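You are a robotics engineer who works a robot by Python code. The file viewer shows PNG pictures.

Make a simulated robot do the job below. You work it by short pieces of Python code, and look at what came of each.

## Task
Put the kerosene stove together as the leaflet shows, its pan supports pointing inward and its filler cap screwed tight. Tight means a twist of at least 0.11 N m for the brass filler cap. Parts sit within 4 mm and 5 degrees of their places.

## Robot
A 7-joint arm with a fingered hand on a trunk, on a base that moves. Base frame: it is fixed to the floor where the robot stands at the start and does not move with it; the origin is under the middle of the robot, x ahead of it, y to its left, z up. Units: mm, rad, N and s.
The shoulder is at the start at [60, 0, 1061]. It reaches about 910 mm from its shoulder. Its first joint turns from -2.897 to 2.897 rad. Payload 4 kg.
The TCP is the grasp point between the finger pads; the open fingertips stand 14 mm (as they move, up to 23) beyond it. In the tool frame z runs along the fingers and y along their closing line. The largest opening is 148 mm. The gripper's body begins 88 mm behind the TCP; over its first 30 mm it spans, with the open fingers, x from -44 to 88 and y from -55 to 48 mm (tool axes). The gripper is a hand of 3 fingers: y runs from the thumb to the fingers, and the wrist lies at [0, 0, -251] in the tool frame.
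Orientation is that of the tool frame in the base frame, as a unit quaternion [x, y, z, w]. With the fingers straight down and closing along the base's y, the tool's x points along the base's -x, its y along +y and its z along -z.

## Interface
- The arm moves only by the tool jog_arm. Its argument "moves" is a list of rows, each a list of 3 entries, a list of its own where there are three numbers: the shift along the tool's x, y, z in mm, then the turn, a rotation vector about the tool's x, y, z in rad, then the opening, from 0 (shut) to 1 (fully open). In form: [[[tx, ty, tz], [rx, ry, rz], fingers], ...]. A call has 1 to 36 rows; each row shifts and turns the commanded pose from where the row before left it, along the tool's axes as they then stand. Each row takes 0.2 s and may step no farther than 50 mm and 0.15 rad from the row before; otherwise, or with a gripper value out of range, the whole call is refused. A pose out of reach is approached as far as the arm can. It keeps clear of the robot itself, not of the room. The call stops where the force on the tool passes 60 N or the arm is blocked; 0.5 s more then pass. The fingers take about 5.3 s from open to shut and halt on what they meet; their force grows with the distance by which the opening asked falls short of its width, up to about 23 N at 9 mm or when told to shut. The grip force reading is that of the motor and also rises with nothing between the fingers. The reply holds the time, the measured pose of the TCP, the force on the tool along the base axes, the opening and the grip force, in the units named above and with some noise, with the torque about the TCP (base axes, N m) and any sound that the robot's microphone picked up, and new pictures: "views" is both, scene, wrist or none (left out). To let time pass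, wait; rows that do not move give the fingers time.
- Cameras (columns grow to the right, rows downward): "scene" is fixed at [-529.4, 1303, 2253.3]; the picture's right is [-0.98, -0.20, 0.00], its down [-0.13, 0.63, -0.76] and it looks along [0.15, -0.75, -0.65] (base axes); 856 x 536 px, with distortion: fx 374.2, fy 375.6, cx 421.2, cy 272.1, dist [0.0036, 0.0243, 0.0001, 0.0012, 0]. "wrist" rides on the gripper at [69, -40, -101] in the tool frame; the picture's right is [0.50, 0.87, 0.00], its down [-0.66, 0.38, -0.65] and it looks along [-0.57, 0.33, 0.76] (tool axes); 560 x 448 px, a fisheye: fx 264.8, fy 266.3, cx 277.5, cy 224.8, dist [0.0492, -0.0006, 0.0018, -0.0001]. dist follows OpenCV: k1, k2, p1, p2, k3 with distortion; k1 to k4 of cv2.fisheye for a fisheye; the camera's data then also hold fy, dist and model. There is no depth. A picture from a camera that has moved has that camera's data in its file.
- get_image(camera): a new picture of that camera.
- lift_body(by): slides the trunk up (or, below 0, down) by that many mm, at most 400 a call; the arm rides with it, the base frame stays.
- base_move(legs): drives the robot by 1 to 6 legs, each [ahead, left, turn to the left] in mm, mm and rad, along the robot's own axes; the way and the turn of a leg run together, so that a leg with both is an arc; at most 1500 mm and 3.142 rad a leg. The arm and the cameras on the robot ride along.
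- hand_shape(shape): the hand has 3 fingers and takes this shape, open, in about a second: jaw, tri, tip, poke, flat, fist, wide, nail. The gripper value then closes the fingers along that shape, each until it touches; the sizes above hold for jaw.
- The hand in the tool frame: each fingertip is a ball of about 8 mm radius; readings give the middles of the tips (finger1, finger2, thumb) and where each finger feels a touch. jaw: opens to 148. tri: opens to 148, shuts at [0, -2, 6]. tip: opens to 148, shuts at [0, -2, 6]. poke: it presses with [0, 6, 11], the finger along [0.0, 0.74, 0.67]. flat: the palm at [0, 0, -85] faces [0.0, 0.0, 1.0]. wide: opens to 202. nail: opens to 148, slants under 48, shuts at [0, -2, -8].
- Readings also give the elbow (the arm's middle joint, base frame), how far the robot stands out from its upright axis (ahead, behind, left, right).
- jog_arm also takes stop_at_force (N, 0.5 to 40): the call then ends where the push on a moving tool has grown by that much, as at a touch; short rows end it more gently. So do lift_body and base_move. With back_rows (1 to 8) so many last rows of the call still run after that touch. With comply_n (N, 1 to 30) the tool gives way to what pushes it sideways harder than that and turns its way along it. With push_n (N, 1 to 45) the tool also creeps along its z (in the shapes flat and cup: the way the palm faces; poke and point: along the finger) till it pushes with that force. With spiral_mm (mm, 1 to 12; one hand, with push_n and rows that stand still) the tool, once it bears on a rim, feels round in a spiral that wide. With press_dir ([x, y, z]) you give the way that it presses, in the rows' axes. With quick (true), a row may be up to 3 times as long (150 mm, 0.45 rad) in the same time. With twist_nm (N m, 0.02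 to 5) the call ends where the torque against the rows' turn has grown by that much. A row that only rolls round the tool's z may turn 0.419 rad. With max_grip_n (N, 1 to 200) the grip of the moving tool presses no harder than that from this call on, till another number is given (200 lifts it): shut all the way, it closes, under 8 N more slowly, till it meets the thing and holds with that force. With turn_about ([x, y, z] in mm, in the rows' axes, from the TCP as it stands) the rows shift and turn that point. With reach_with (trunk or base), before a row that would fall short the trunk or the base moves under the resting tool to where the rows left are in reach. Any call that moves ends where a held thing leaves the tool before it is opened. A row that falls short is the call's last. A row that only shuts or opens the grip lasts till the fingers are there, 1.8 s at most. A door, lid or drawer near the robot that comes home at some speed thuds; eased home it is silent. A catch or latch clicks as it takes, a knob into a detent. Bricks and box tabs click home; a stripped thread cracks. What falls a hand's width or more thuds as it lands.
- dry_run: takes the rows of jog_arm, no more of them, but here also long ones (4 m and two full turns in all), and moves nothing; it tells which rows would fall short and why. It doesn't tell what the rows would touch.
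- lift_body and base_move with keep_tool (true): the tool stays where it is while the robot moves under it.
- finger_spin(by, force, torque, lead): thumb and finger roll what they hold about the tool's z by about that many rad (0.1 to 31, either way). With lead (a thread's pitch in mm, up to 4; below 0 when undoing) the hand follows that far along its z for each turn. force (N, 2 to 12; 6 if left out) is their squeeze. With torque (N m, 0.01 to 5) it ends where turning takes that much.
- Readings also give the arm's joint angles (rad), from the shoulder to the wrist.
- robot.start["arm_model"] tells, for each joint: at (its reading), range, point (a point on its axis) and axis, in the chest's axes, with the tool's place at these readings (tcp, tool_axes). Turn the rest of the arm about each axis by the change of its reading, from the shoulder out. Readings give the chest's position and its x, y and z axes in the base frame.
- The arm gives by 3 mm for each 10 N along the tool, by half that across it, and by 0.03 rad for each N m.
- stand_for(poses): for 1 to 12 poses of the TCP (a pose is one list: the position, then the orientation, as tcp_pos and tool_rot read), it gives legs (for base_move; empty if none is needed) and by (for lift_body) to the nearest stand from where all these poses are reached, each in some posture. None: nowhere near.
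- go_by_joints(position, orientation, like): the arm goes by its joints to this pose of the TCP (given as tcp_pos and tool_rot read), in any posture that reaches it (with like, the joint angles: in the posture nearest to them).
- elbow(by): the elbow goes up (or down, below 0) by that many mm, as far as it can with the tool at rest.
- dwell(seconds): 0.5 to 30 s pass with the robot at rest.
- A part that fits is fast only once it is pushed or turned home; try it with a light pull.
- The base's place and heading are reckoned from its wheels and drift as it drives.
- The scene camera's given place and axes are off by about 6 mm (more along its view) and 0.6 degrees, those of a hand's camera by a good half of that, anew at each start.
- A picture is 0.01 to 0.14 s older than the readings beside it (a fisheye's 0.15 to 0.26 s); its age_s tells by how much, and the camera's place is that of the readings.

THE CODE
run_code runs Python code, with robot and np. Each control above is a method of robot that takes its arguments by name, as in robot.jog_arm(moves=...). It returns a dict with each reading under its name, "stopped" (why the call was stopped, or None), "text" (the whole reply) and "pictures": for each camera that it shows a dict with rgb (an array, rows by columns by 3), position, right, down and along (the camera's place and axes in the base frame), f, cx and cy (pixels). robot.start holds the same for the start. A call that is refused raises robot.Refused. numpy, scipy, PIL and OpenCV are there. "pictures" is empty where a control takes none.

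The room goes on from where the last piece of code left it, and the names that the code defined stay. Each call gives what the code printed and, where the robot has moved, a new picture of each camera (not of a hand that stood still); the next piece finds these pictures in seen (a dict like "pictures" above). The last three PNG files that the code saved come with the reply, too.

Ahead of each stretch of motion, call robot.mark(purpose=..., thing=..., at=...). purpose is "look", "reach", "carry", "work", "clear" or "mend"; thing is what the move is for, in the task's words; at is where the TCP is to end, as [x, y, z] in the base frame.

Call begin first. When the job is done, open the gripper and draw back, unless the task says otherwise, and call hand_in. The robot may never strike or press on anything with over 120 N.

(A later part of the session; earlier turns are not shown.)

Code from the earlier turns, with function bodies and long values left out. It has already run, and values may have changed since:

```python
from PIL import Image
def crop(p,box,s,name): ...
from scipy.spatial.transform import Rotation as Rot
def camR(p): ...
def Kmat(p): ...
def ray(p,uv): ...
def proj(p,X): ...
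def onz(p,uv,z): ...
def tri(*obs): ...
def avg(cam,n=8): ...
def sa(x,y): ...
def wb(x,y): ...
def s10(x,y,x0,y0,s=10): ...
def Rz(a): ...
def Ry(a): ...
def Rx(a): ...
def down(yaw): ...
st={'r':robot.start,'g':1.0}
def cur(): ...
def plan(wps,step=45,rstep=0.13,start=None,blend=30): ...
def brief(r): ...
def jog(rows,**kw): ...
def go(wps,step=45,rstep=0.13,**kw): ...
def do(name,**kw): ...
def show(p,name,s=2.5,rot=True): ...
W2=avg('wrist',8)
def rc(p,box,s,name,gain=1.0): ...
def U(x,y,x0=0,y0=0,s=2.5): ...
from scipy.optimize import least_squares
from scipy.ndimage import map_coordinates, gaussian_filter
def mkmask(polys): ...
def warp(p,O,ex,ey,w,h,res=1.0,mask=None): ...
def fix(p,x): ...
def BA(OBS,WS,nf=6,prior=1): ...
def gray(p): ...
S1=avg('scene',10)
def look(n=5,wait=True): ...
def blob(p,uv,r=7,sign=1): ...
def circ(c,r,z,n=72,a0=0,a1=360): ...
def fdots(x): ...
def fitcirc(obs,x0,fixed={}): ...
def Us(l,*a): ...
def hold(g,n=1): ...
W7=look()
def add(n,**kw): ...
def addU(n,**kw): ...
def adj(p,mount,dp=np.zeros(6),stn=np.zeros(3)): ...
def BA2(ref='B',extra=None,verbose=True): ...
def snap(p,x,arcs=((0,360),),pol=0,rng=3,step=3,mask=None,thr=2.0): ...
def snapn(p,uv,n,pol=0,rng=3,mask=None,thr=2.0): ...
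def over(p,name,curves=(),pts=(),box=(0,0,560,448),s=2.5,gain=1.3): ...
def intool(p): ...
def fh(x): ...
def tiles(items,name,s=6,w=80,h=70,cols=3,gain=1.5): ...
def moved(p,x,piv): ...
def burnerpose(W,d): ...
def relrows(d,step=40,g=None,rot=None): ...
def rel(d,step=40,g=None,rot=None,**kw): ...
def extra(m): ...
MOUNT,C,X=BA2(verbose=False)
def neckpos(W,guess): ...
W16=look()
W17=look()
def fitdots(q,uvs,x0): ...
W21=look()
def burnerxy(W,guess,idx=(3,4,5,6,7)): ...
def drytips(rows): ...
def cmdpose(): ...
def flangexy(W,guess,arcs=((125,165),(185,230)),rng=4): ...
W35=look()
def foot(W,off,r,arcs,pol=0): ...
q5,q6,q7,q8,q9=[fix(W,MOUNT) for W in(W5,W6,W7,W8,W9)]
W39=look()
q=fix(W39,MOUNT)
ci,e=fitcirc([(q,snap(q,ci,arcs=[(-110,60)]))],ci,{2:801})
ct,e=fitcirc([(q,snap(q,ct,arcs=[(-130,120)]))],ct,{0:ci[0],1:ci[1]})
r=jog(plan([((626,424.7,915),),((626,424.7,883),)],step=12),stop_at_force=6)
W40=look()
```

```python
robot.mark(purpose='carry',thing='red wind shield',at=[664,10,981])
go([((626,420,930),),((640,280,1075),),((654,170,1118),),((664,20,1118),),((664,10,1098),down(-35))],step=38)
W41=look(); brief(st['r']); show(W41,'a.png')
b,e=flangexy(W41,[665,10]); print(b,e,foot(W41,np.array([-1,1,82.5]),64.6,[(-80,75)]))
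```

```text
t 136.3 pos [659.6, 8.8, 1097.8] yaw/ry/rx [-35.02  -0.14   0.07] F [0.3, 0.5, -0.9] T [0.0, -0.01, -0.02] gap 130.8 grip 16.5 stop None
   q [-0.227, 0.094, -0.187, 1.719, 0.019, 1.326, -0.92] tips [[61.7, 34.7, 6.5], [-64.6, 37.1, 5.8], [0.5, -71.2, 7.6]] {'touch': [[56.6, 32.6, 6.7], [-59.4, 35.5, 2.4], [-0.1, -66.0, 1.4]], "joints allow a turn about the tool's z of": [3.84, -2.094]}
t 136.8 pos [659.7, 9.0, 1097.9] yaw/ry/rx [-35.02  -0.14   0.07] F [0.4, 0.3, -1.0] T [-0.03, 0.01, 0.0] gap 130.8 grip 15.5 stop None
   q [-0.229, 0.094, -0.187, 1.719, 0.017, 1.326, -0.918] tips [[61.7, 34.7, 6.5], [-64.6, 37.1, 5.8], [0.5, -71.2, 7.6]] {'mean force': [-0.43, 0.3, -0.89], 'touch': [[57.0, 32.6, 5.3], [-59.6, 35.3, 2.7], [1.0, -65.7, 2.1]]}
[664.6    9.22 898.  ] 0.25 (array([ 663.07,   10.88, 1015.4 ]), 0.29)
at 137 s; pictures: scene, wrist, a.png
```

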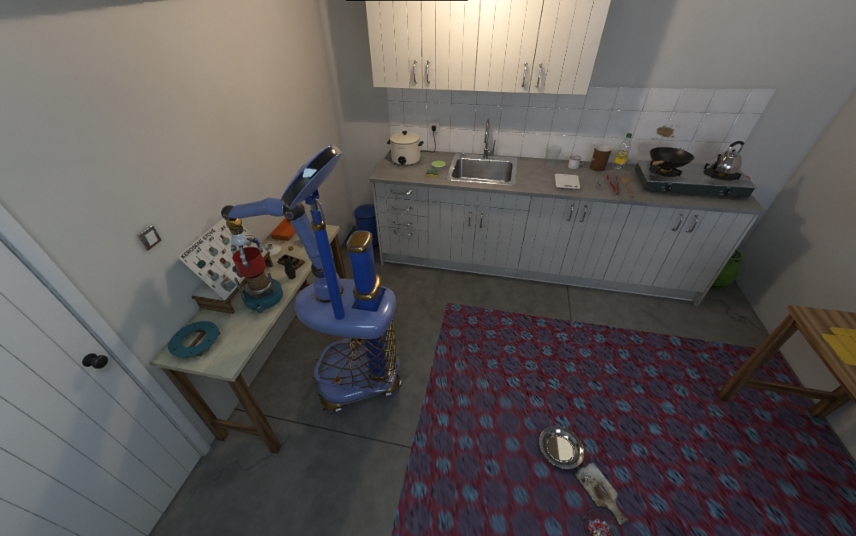

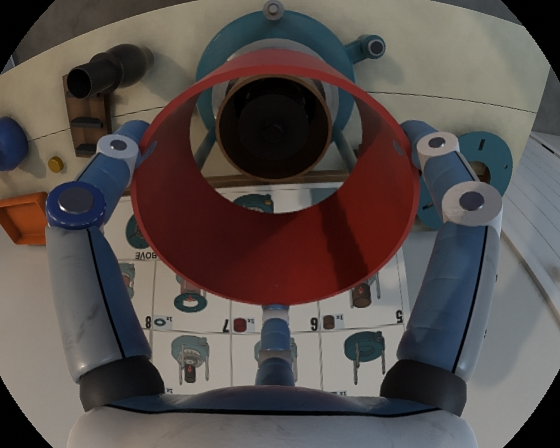

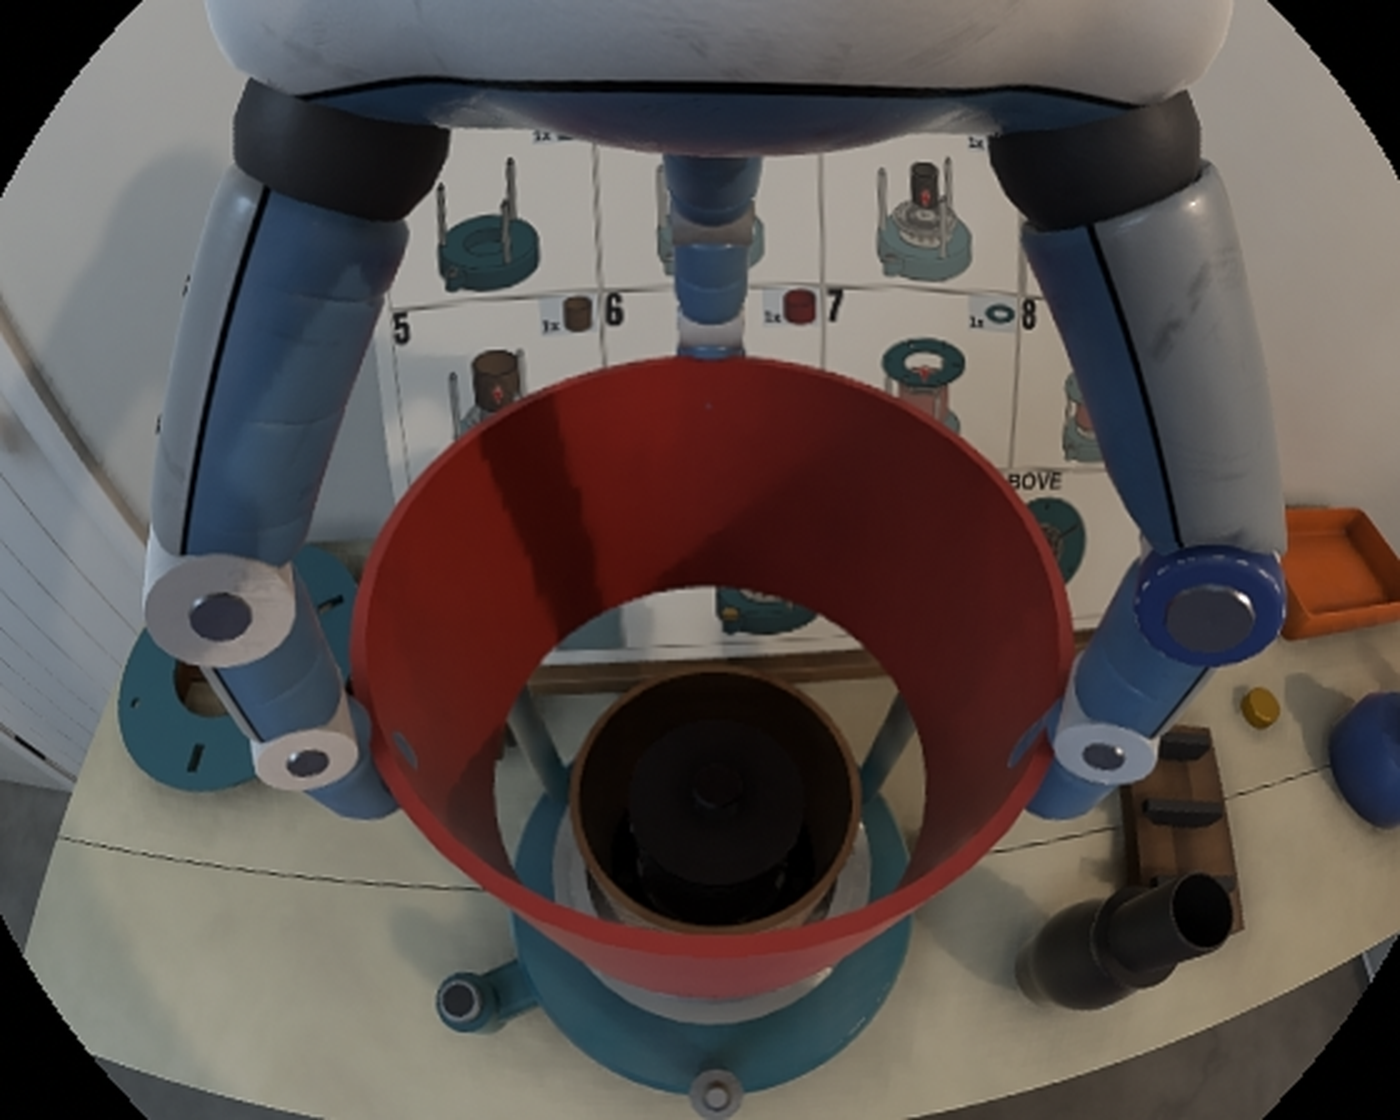

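```python
t,R=W41['tcp']; f1,_=foot(W41,np.array([-1,1,82.5]),64.6,[(-80,75)]); f2,e=foot(W41,np.array([-1,1,82.5]),67.5,[(145,205)]); print(f1,f2,e)
off=R.T@(f1-t); d=b-f1
rel((d[0],d[1],-104),12,stop_at_force=6)
W42=look(); t,R=cur(); print(flangexy(W42,b),t+R@off,foot(W42,off,67.5,[(145,205)])); show(W42,'a.png')
```

```text
[ 663.07   10.88 1015.4 ] [ 662.7    10.12 1015.4 ] 1.06
t 141.5 pos [663.4, 6.3, 992.6] yaw/ry/rx [-35.02  -0.14   0.07] F [-0.4, 0.3, -1.3] T [0.0, 0.0, 0.0] gap 130.9 grip 16.5 stop None
   q [-0.283, 0.19, -0.26, 1.939, 0.058, 1.018, -0.962] tips [[60.6, 35.4, 7.2], [-64.6, 37.1, 5.8], [0.5, -71.2, 7.6]] {'touch': [[55.9, 32.6, 7.1], [-60.0, 36.4, 2.2], [0.4, -66.3, 2.1]], "joints allow a turn about the tool's z of": [4.887, -2.094]}
numpy/_core/fromnumeric.py:3860: RuntimeWarning: Mean of empty slice.
  return _methods._mean(a, axis=axis, dtype=dtype,
numpy/_core/_methods.py:144: RuntimeWarning: invalid value encountered in scalar divide
  ret = ret.dtype.type(ret / rcount)
(array([663.88,   9.33, 898.  ]), 0.25) [666.87   8.28 910.4 ] (array([666.87,   8.28, 910.4 ]), nan)
at 142 s; pictures: scene, wrist, a.png
```

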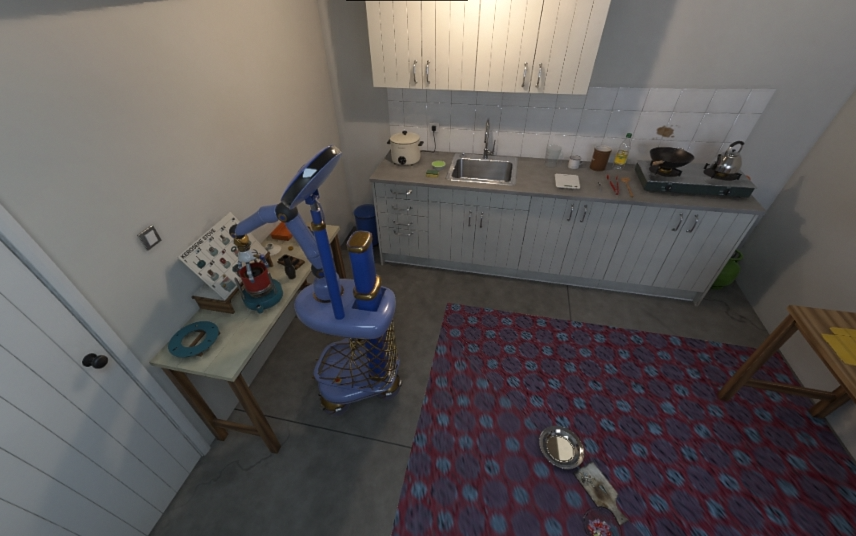

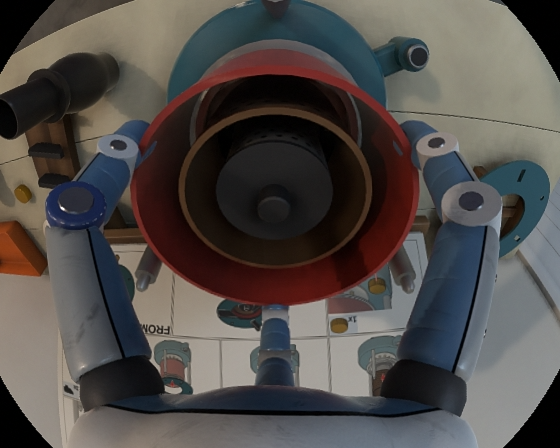

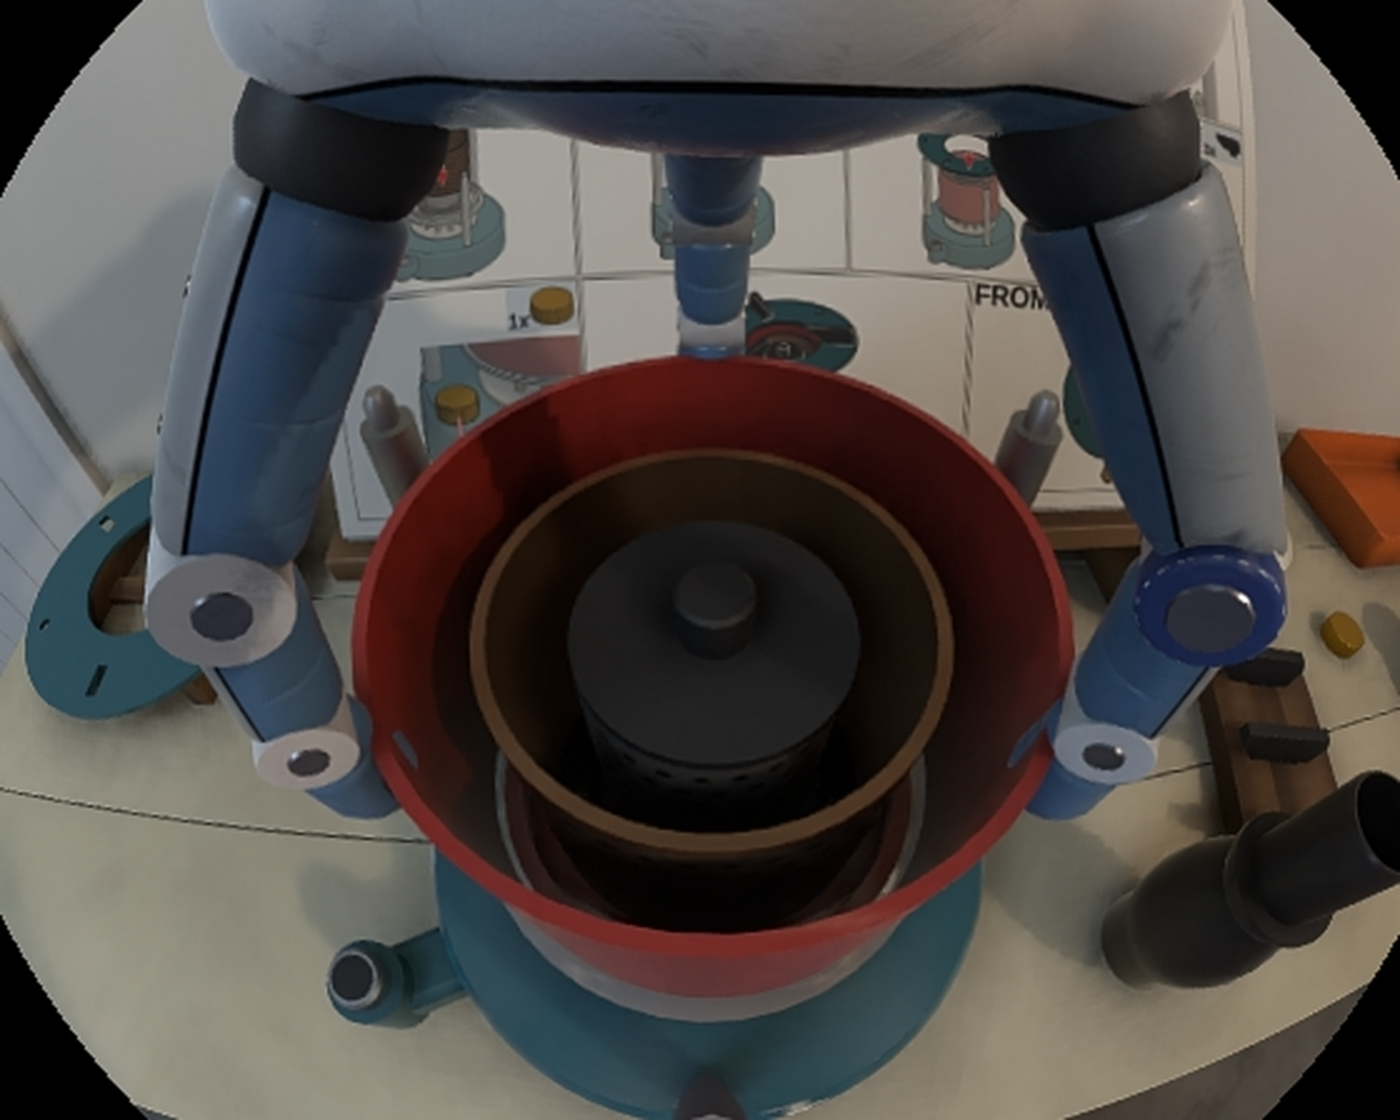

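```python
rel((-2.7,1.1,-3.5),2,stop_at_force=5)
W43=look(); t,R=cur(); b,_=flangexy(W43,b); d=b-(t+R@off)+[-0.2,0.3,0]; print(b,d)
p=t; r=jog(plan([(p+[d[0]*.8,d[1]*.8,-1.5],),(p+[d[0]*.8,d[1]*.8,-13],)],step=2.2),stop_at_force=5)
W44=look(); brief(st['r']); t,R=cur(); print(flangexy(W44,b),t+R@off)
```

```text
t 143.1 pos [661.7, 8.4, 990.5] yaw/ry/rx [-35.02  -0.25   0.04] F [-0.8, -0.2, -1.9] T [-0.02, 0.01, -0.01] gap 130.9 grip 16.3 stop None
   q [-0.283, 0.19, -0.258, 1.951, 0.058, 1.004, -0.958] tips [[60.6, 35.4, 7.2], [-64.6, 37.1, 5.8], [0.5, -71.2, 7.6]] {'touch': [[56.1, 32.9, 7.2], [-59.7, 36.2, 2.3], [0.4, -66.7, 1.6]], "joints allow a turn about the tool's z of": [4.887, -2.094]}
[664.98   8.64 898.  ] [ -0.29  -1.34 -10.  ]
t 145.4 pos [660.3, 7.5, 983.3] yaw/ry/rx [-35.02  -0.11  -0.03] F [0.5, 0.3, -0.7] T [-0.02, 0.04, -0.02] gap 130.8 grip 15.7 stop stopped in row 7: the force on the tool changed by as much as was asked; the commanded pose now lies on the row's line, as far along as the tool got
   q [-0.279, 0.199, -0.258, 1.962, 0.061, 0.986, -0.963] tips [[60.9, 35.2, 6.1], [-65.5, 38.0, 5.9], [0.5, -71.2, 7.6]] {'touch': [[55.9, 32.8, 5.8], [-60.3, 35.9, 2.7], [-0.1, -66.0, 2.7]], "joints allow a turn about the tool's z of": [4.887, -2.094], 'stopped in row 7': "the force on the tool changed by as much as was asked; the commanded pose now lies on the row's line, as far along as the tool got"}
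t 145.9 pos [659.2, 7.6, 982.9] yaw/ry/rx [-35.02  -0.11  -0.03] F [0.8, -0.3, 1.0] T [-0.02, 0.05, 0.02] gap 130.8 grip 16.3 stop None
   q [-0.281, 0.197, -0.257, 1.965, 0.059, 0.984, -0.962] tips [[61.1, 34.8, 7.6], [-65.5, 38.0, 5.9], [0.5, -71.2, 7.6]] {'mean force': [0.24, 0.01, -0.31], 'touch': [[55.9, 33.3, 6.7], [-60.3, 35.6, 1.5], [-1.0, -66.0, 1.8]]}
(array([663.74,   9.41, 898.  ]), 0.36) [662.52    9.323 900.395]
at 146 s; pictures: scene, wrist
```

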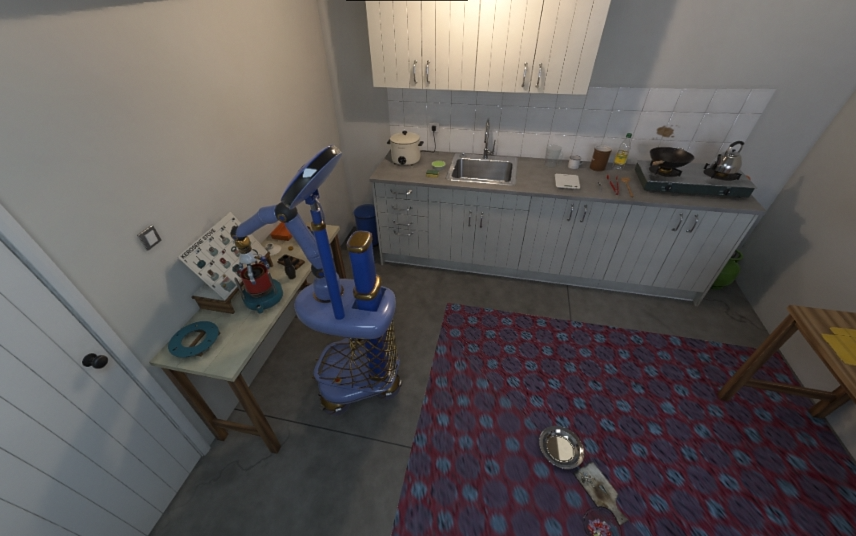

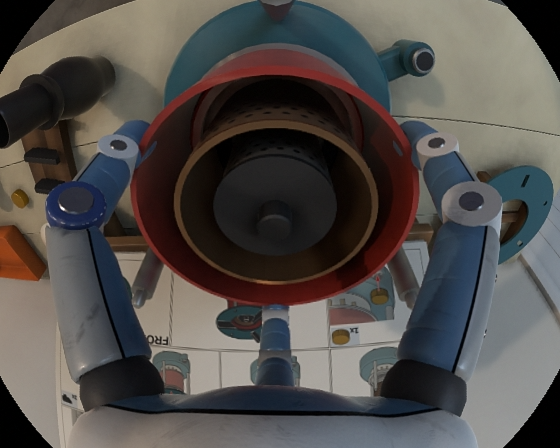

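```python
robot.mark(purpose='clear',thing='red wind shield',at=[652,25,1058])
p,R=cur(); st['g']=1.0
jog(hold(1.0,1)+plan([(p+[1,0,35],),((652,25,1058),down(-35),0.7)],step=25))
W45=look(); q=fix(W45,MOUNT); b,e=flangexy(W45,b); ct=[b[0],b[1],989.5,67.6]
for _ in range(2): ct,e=fitcirc([(q,snap(q,ct,arcs=[(-50,45),(60,80),(-95,-70)],rng=3)),(q,snap(q,ct,arcs=[(140,215)],rng=1.5))],ct,{3:67.6})
print(b,ct,e); over(q,'a.png',[circ(b,67.6,989.5,90),circ(b,73,898,90)])
```

```text
t 148.2 pos [652.6, 24.5, 1059.5] yaw/ry/rx [-35.17   0.07  -0.22] F [-0.8, 0.1, -0.5] T [-0.04, 0.01, 0.0] gap 108.4 grip 0.1 stop None
   q [-0.314, 0.101, -0.232, 1.833, 0.023, 1.211, -0.881] tips [[51.6, 28.7, 5.7], [-51.5, 30.5, 6.1], [0.6, -65.7, 6.9]] {"joints allow a turn about the tool's z of": [3.84, -2.094]}
[664.18   8.95 898.  ] [665.19   9.29 987.87  67.6 ] 1.29
at 149 s; pictures: scene, wrist, a.png
```

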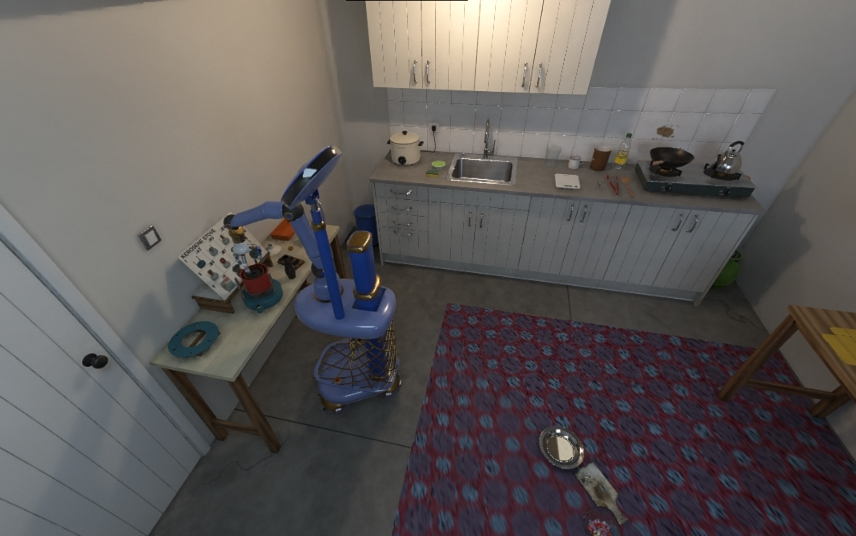

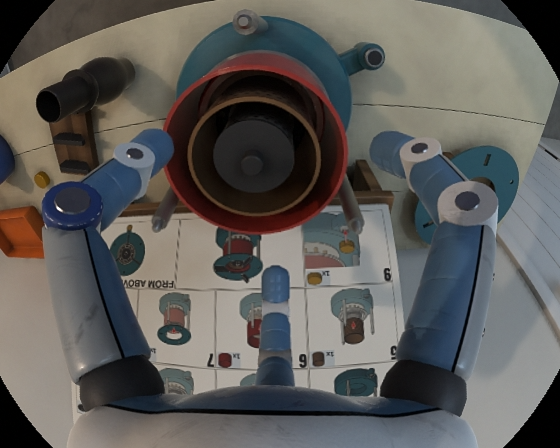

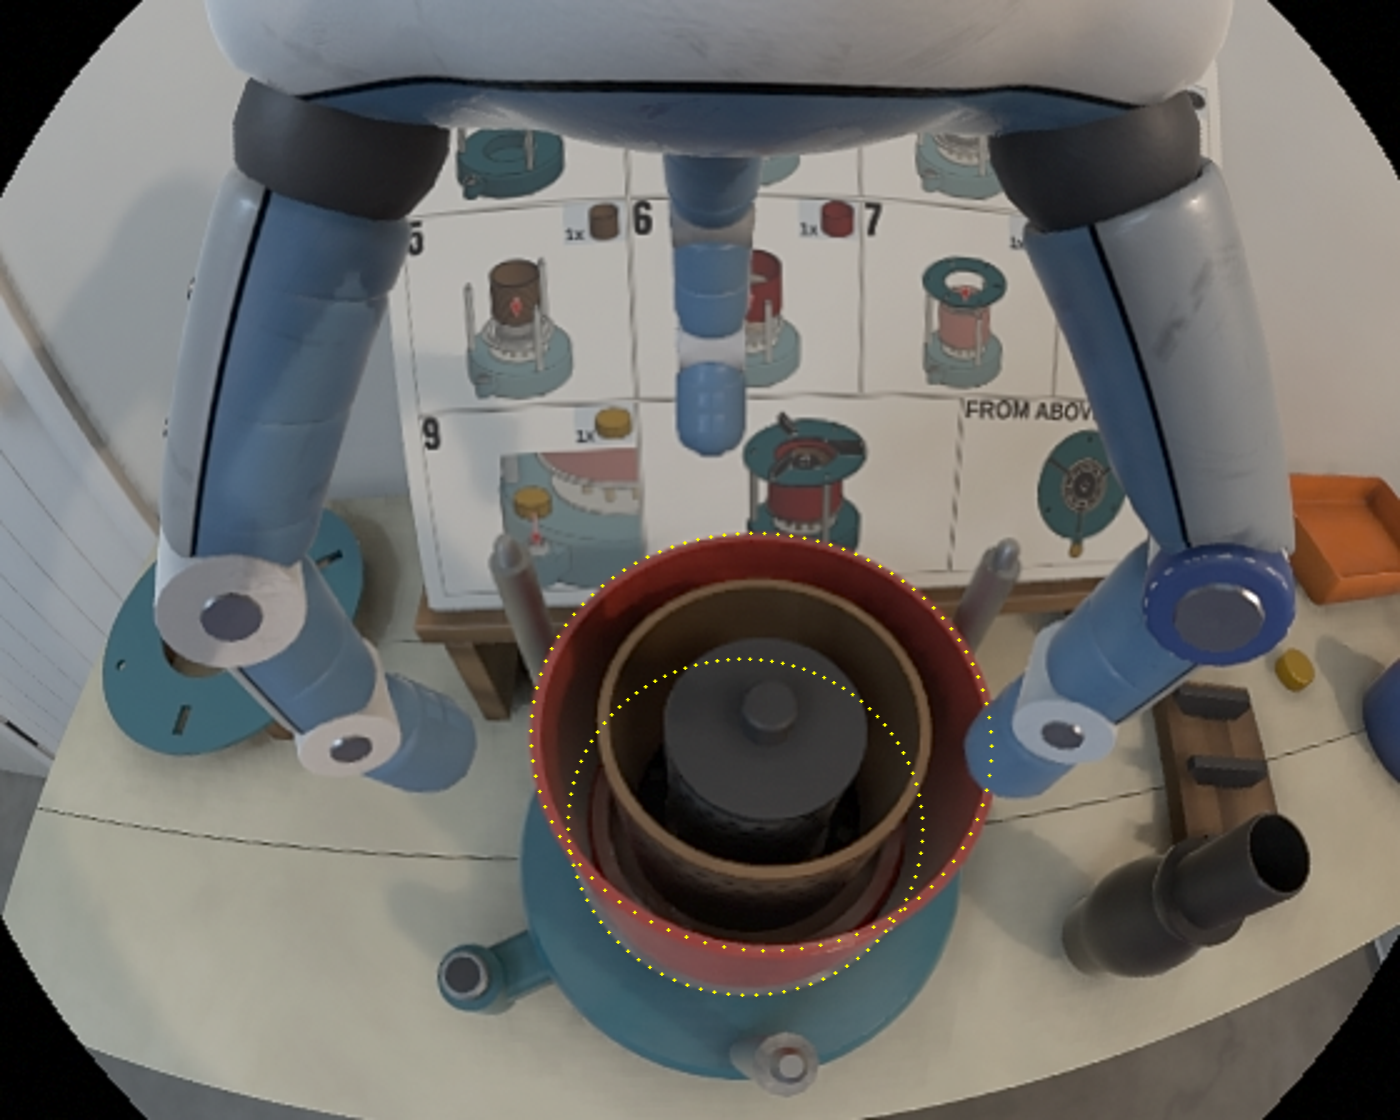

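```python
q39=fix(W39,MOUNT)
H=onz(q39,Us([(977,460),(786,321),(663,468)]),829.5); rc0=H.mean(0); print(rc0,np.linalg.norm(H-rc0,axis=1),np.degrees(np.arctan2(*(H-rc0).T[1::-1])))
ims=[warp(q,[rc0[0]+150,rc0[1]+150,829.5],[0,-1,0],[-1,0,0],750,750,0.4) for q in (q39,q5)]
Image.fromarray((255*(np.hstack(ims)/255.)**0.6).astype(np.uint8)).save('a.png')
S2=avg('scene',10)
a=Image.fromarray(S2['rgb']).crop((215,195,315,325)).resize((800,1040),Image.BICUBIC); b_=Image.fromarray(S1['rgb']).crop((175,235,275,365)).resize((800,1040),Image.BICUBIC)
im=Image.new('RGB',(1600,1040)); im.paste(a,(0,0)); im.paste(b_,(800,0)); im.point(lambda v:255*(v/255)**0.7).save('b.png')
B=tiles([(W17,120,240),(W7,450,275),(W2,470,385),(W21,490,225),(W35,160,105),(W16,480,195)],'c.png')
```

```text
[836.615 356.483 829.5  ] [94.179 94.449 94.481] [-121.358   -1.475  118.725]
at 149 s; pictures: a.png, b.png, c.png
```

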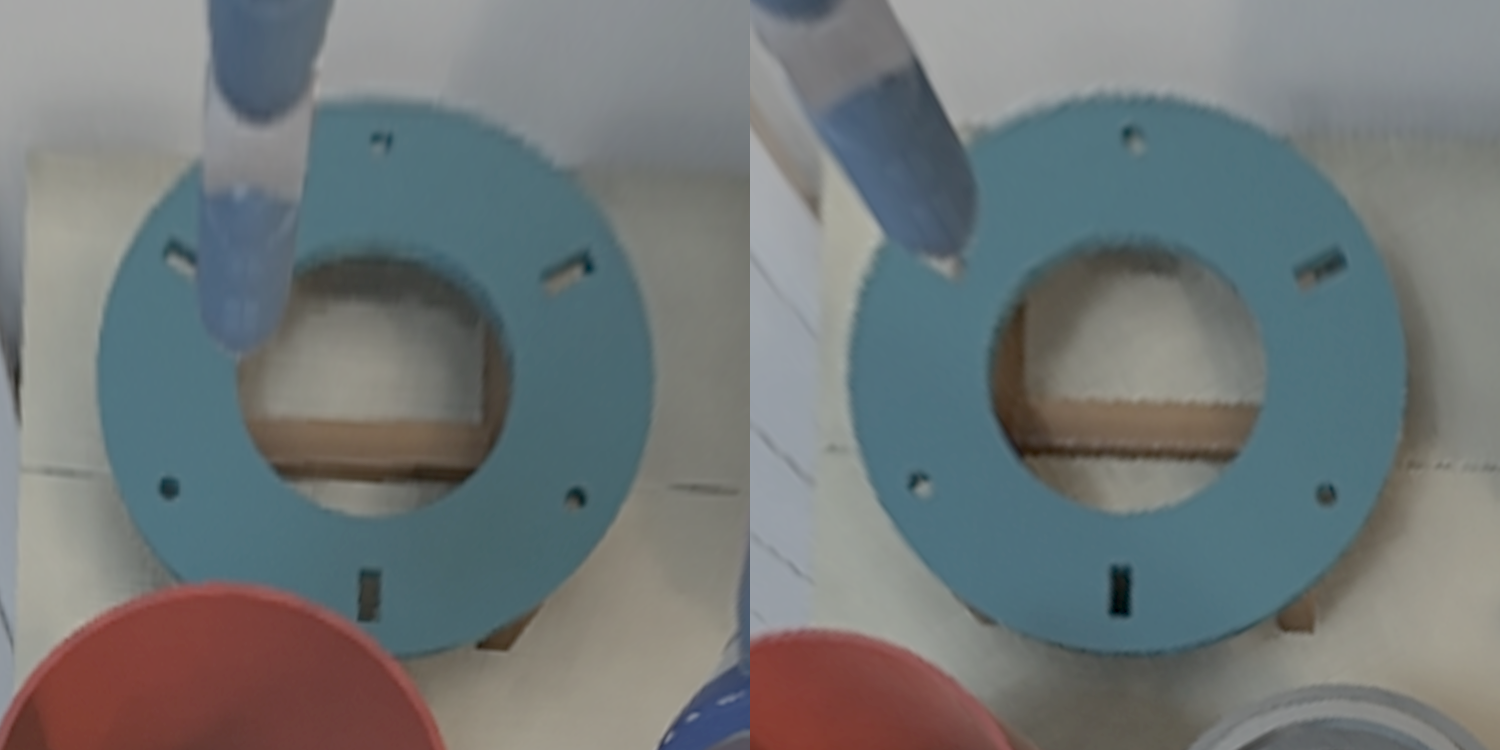

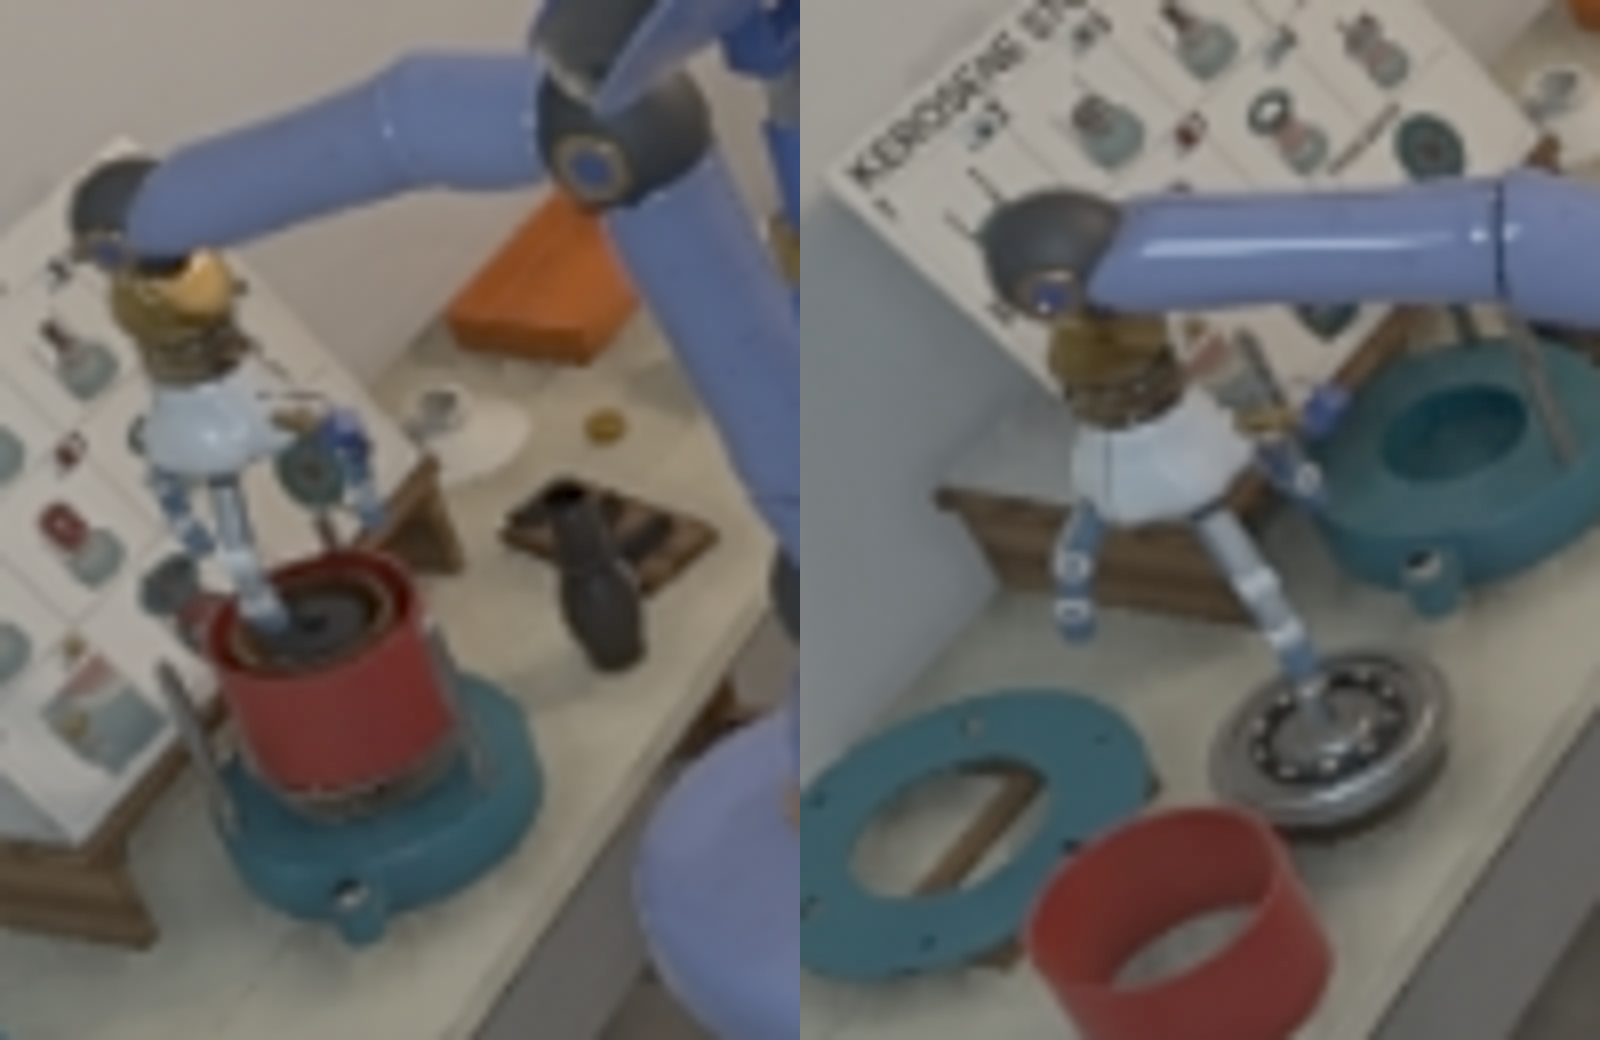

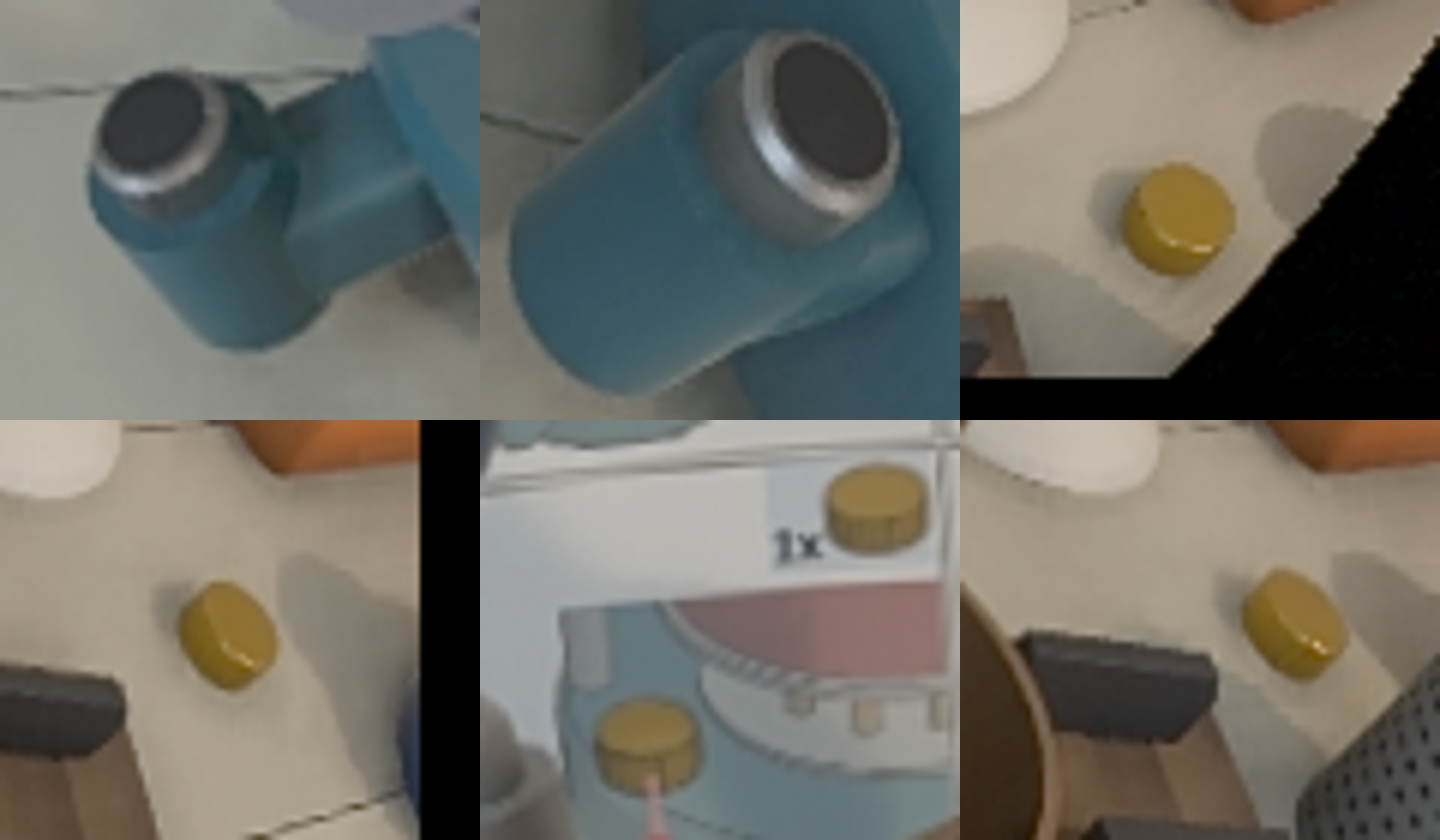

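```python
robot.mark(purpose='reach',thing='top ring',at=[746,359,833])
go([((680,200,1040),down(-33),0.62),((735,340,950),down(-31.4)),((745.6,358.7,885),)],step=42)
W46=look(); brief(st['r']); show(W46,'a.png')
```

```text
t 151.4 pos [746.0, 359.7, 885.0] yaw/ry/rx [-31.58   0.19   0.17] F [-0.1, 0.6, 0.3] T [0.0, -0.03, 0.0] gap 91.9 grip 0.0 stop None
   q [-0.684, 0.939, -0.047, 1.038, 0.047, 1.168, -0.382] tips [[46.6, 26.4, 5.8], [-47.2, 27.7, 5.5], [0.7, -53.6, 5.5]] {"joints allow a turn about the tool's z of": [3.665, -2.967]}
t 151.9 pos [746.9, 359.3, 884.9] yaw/ry/rx [-31.58   0.16   0.28] F [0.3, -0.1, 0.3] T [-0.03, 0.0, 0.0] gap 91.9 grip 0.0 stop None
   q [-0.684, 0.937, -0.047, 1.04, 0.047, 1.164, -0.382] tips [[46.6, 26.4, 5.8], [-47.2, 27.7, 5.5], [0.7, -53.6, 5.5]] {'mean force': [-0.07, -0.01, -0.11]}
at 152 s; pictures: scene, wrist, a.png
```

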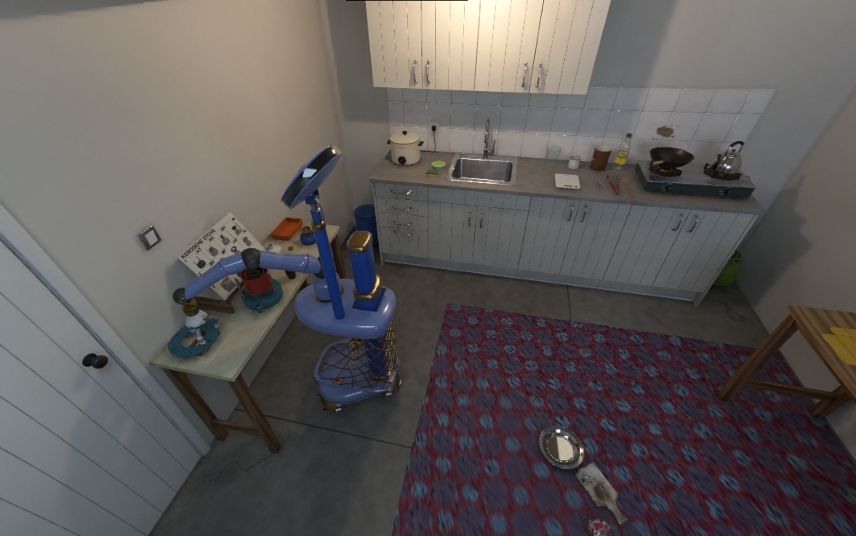

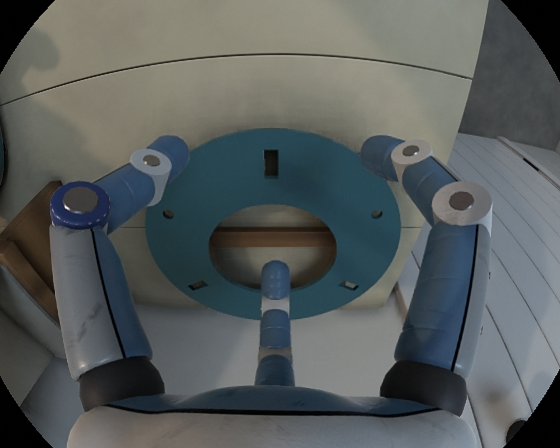

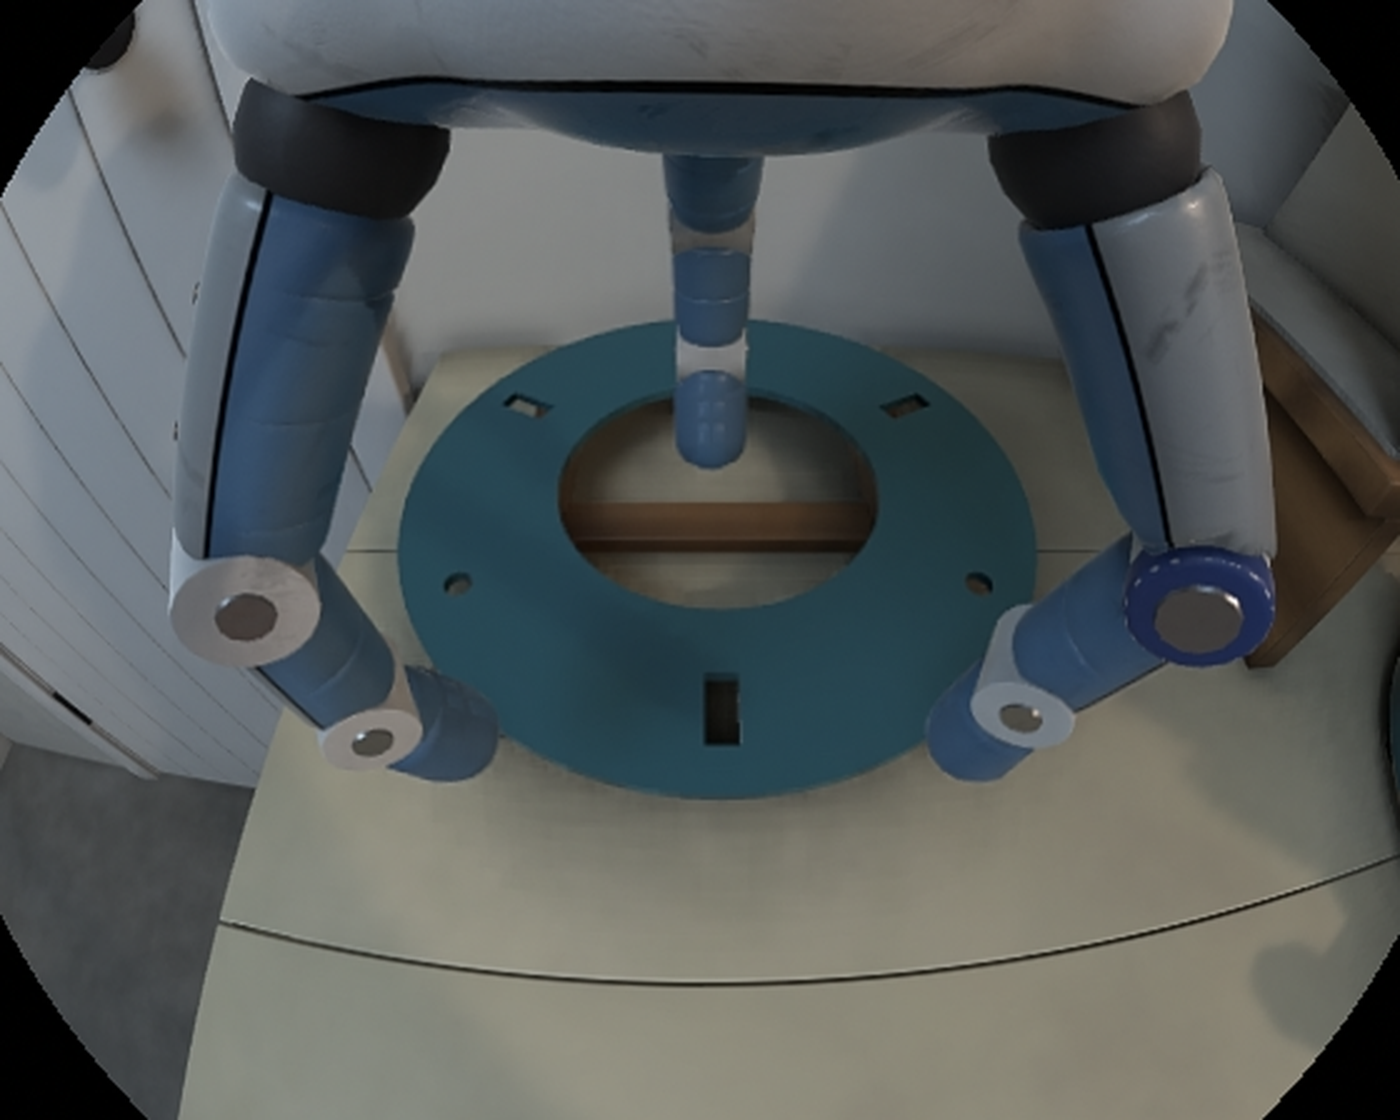

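```python
def arc(c,r,z,a0,a1,n):
    a=np.radians(np.linspace(a0,a1,n)); return np.c_[c[0]+r*np.cos(a),c[1]+r*np.sin(a),np.full(n,float(z)),-np.sin(a),np.cos(a),0*a]
def seg(a,b,n):
    a=np.array(a,float);b=np.array(b,float); u=np.linspace(.2,.8,n)[:,None]; return np.c_[a+(b-a)*u,np.tile((b-a)/np.linalg.norm(b-a),(n,1))]
def poseR(x): return Rot.from_rotvec([x[3],x[4],0]).as_matrix()@Rot.from_rotvec([0,0,x[5]]).as_matrix()
def place(M,x): R=poseR(x); return M[:,:3]@R.T+x[:3],M[:,3:]@R.T
def fitmodel(qs,model,x,free,masks=None,rngs=(4,2.5,1.5),thr=2.5):
    if isinstance(qs,dict): qs=[qs]; masks=[masks]
    x=np.array(x,float); free=list(free)
    for rng in rngs:
        O=[]
        for q,mk in zip(qs,masks or [None]*len(qs)):
            P,T=place(model(x[6:]),x); uv=proj(q,P); t=proj(q,P+.1*T)-uv; n=np.c_[t[:,1],-t[:,0]]; n/=np.linalg.norm(n,axis=1)[:,None]
            im=[gaussian_filter(q['rgb'][...,k].astype(float),0.6) for k in range(3)]; s=np.arange(-rng-.5,rng+.51,.1)
            Q=uv[:,None]+s[None,:,None]*n[:,None]; v=np.array([map_coordinates(i,[Q[...,1],Q[...,0]],order=1) for i in im]); d=v[...,10:]-v[...,:-10]
            g=gaussian_filter(np.sqrt((d**2).mean(0)),(0,3),mode='nearest'); k=g.argmax(1)
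            ok=(k>0)&(k<g.shape[1]-1)&(g.max(1)>thr)&(uv[:,0]>3)&(uv[:,0]<556)&(uv[:,1]>3)&(uv[:,1]<444)&(np.hypot(uv[:,0]-277.5,uv[:,1]-224.8)<303)
            if mk is not None: ok&=mk[np.clip(uv[:,1],0,447).astype(int),np.clip(uv[:,0],0,559).astype(int)]>0
            O.append((q,ok,(uv+s[k+5][:,None]*n)[ok],n[ok]))
        def f(v):
            y=x.copy(); y[free]=v; P,_=place(model(y[6:]),y)
            return np.concatenate([((proj(q,P[ok])-u)*n).sum(1) for q,ok,u,n in O])
        r=least_squares(f,x[free],loss='cauchy',f_scale=0.5,x_scale='jac'); x[free]=r.x
    return x,float(np.median(np.abs(r.fun))),[o[2] for o in O]
def pp(x): return np.r_[x[:3],np.degrees(x[3:6]),x[6:]].round(2)
def slot(ang,r0,r1,w,z=0,n=5):
    R=Rz(ang); c=[R@v for v in([r0,-w/2,z],[r1,-w/2,z],[r1,w/2,z],[r0,w/2,z])]
    return np.vstack([seg(c[0],c[1],n),seg(c[1],c[2],3),seg(c[2],c[3],n),seg(c[3],c[0],3)])
def ringM(s):  # body x points from the grasp side across the centre; holes at 0,120,240
    ro,ri,th,rh,r0,r1,w=s
    h=lambda a:Rz(a)@[94.4,0,0]
    return np.vstack([arc((0,0),ro,0,-125,125,60),arc((0,0),ro,-th,135,225,30),arc((0,0),ri,0,115,245,30),arc((0,0),ri,-th,-100,100,24),
        arc(h(120),rh,0,150,290,7),arc(h(240),rh,0,70,210,7),slot(180,r0,r1,w)[:13]])
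def fingermask(W):
    a=W['rgb'].astype(float); return None
M46=mkmask([[(195,0),(1245,0),(1215,130),(1000,150),(770,170),(755,460),(710,478),(667,460),(655,170),(450,150),(220,130)],
 [(225,90),(455,120),(420,250),(330,550),(405,660),(505,700),(500,780),(400,790),(310,760),(160,630),(160,550)],
 [(980,120),(1210,100),(1245,300),(1285,550),(1280,640),(1080,740),(980,790),(920,760),(925,700),(1000,605),(1120,540),(1010,260)]])
q=fix(W46,MOUNT)
xr,e,pts=fitmodel(q,ringM,[837,356.5,829.5,0,0,np.radians(-1.4),111.3,55.5,3.5,4.4,77.5,98.5,9.5],[0,1,5,6,7,8,9,11,12],M46); print(pp(xr),e)
x2,e,_=fitmodel(q,ringM,xr,[0,1,2,3,4,5,6,7,8,9,11,12],M46); print(pp(x2),e)
over(q,'a.png',[place(ringM(xr[6:]),xr)[0]],pts,(150,115,425,335),5,1.6)
```

```text
[837.28 355.45 829.5    0.     0.    -1.64 110.98  55.62   4.04   5.2   77.5   97.88   8.77] 0.18814778341749236
[839.59 355.28 826.47   0.05  -0.17  -1.62 113.35  55.95  -0.6    3.97  77.5   98.71   9.05] 0.17355857536483227
at 152 s; pictures: a.png
```

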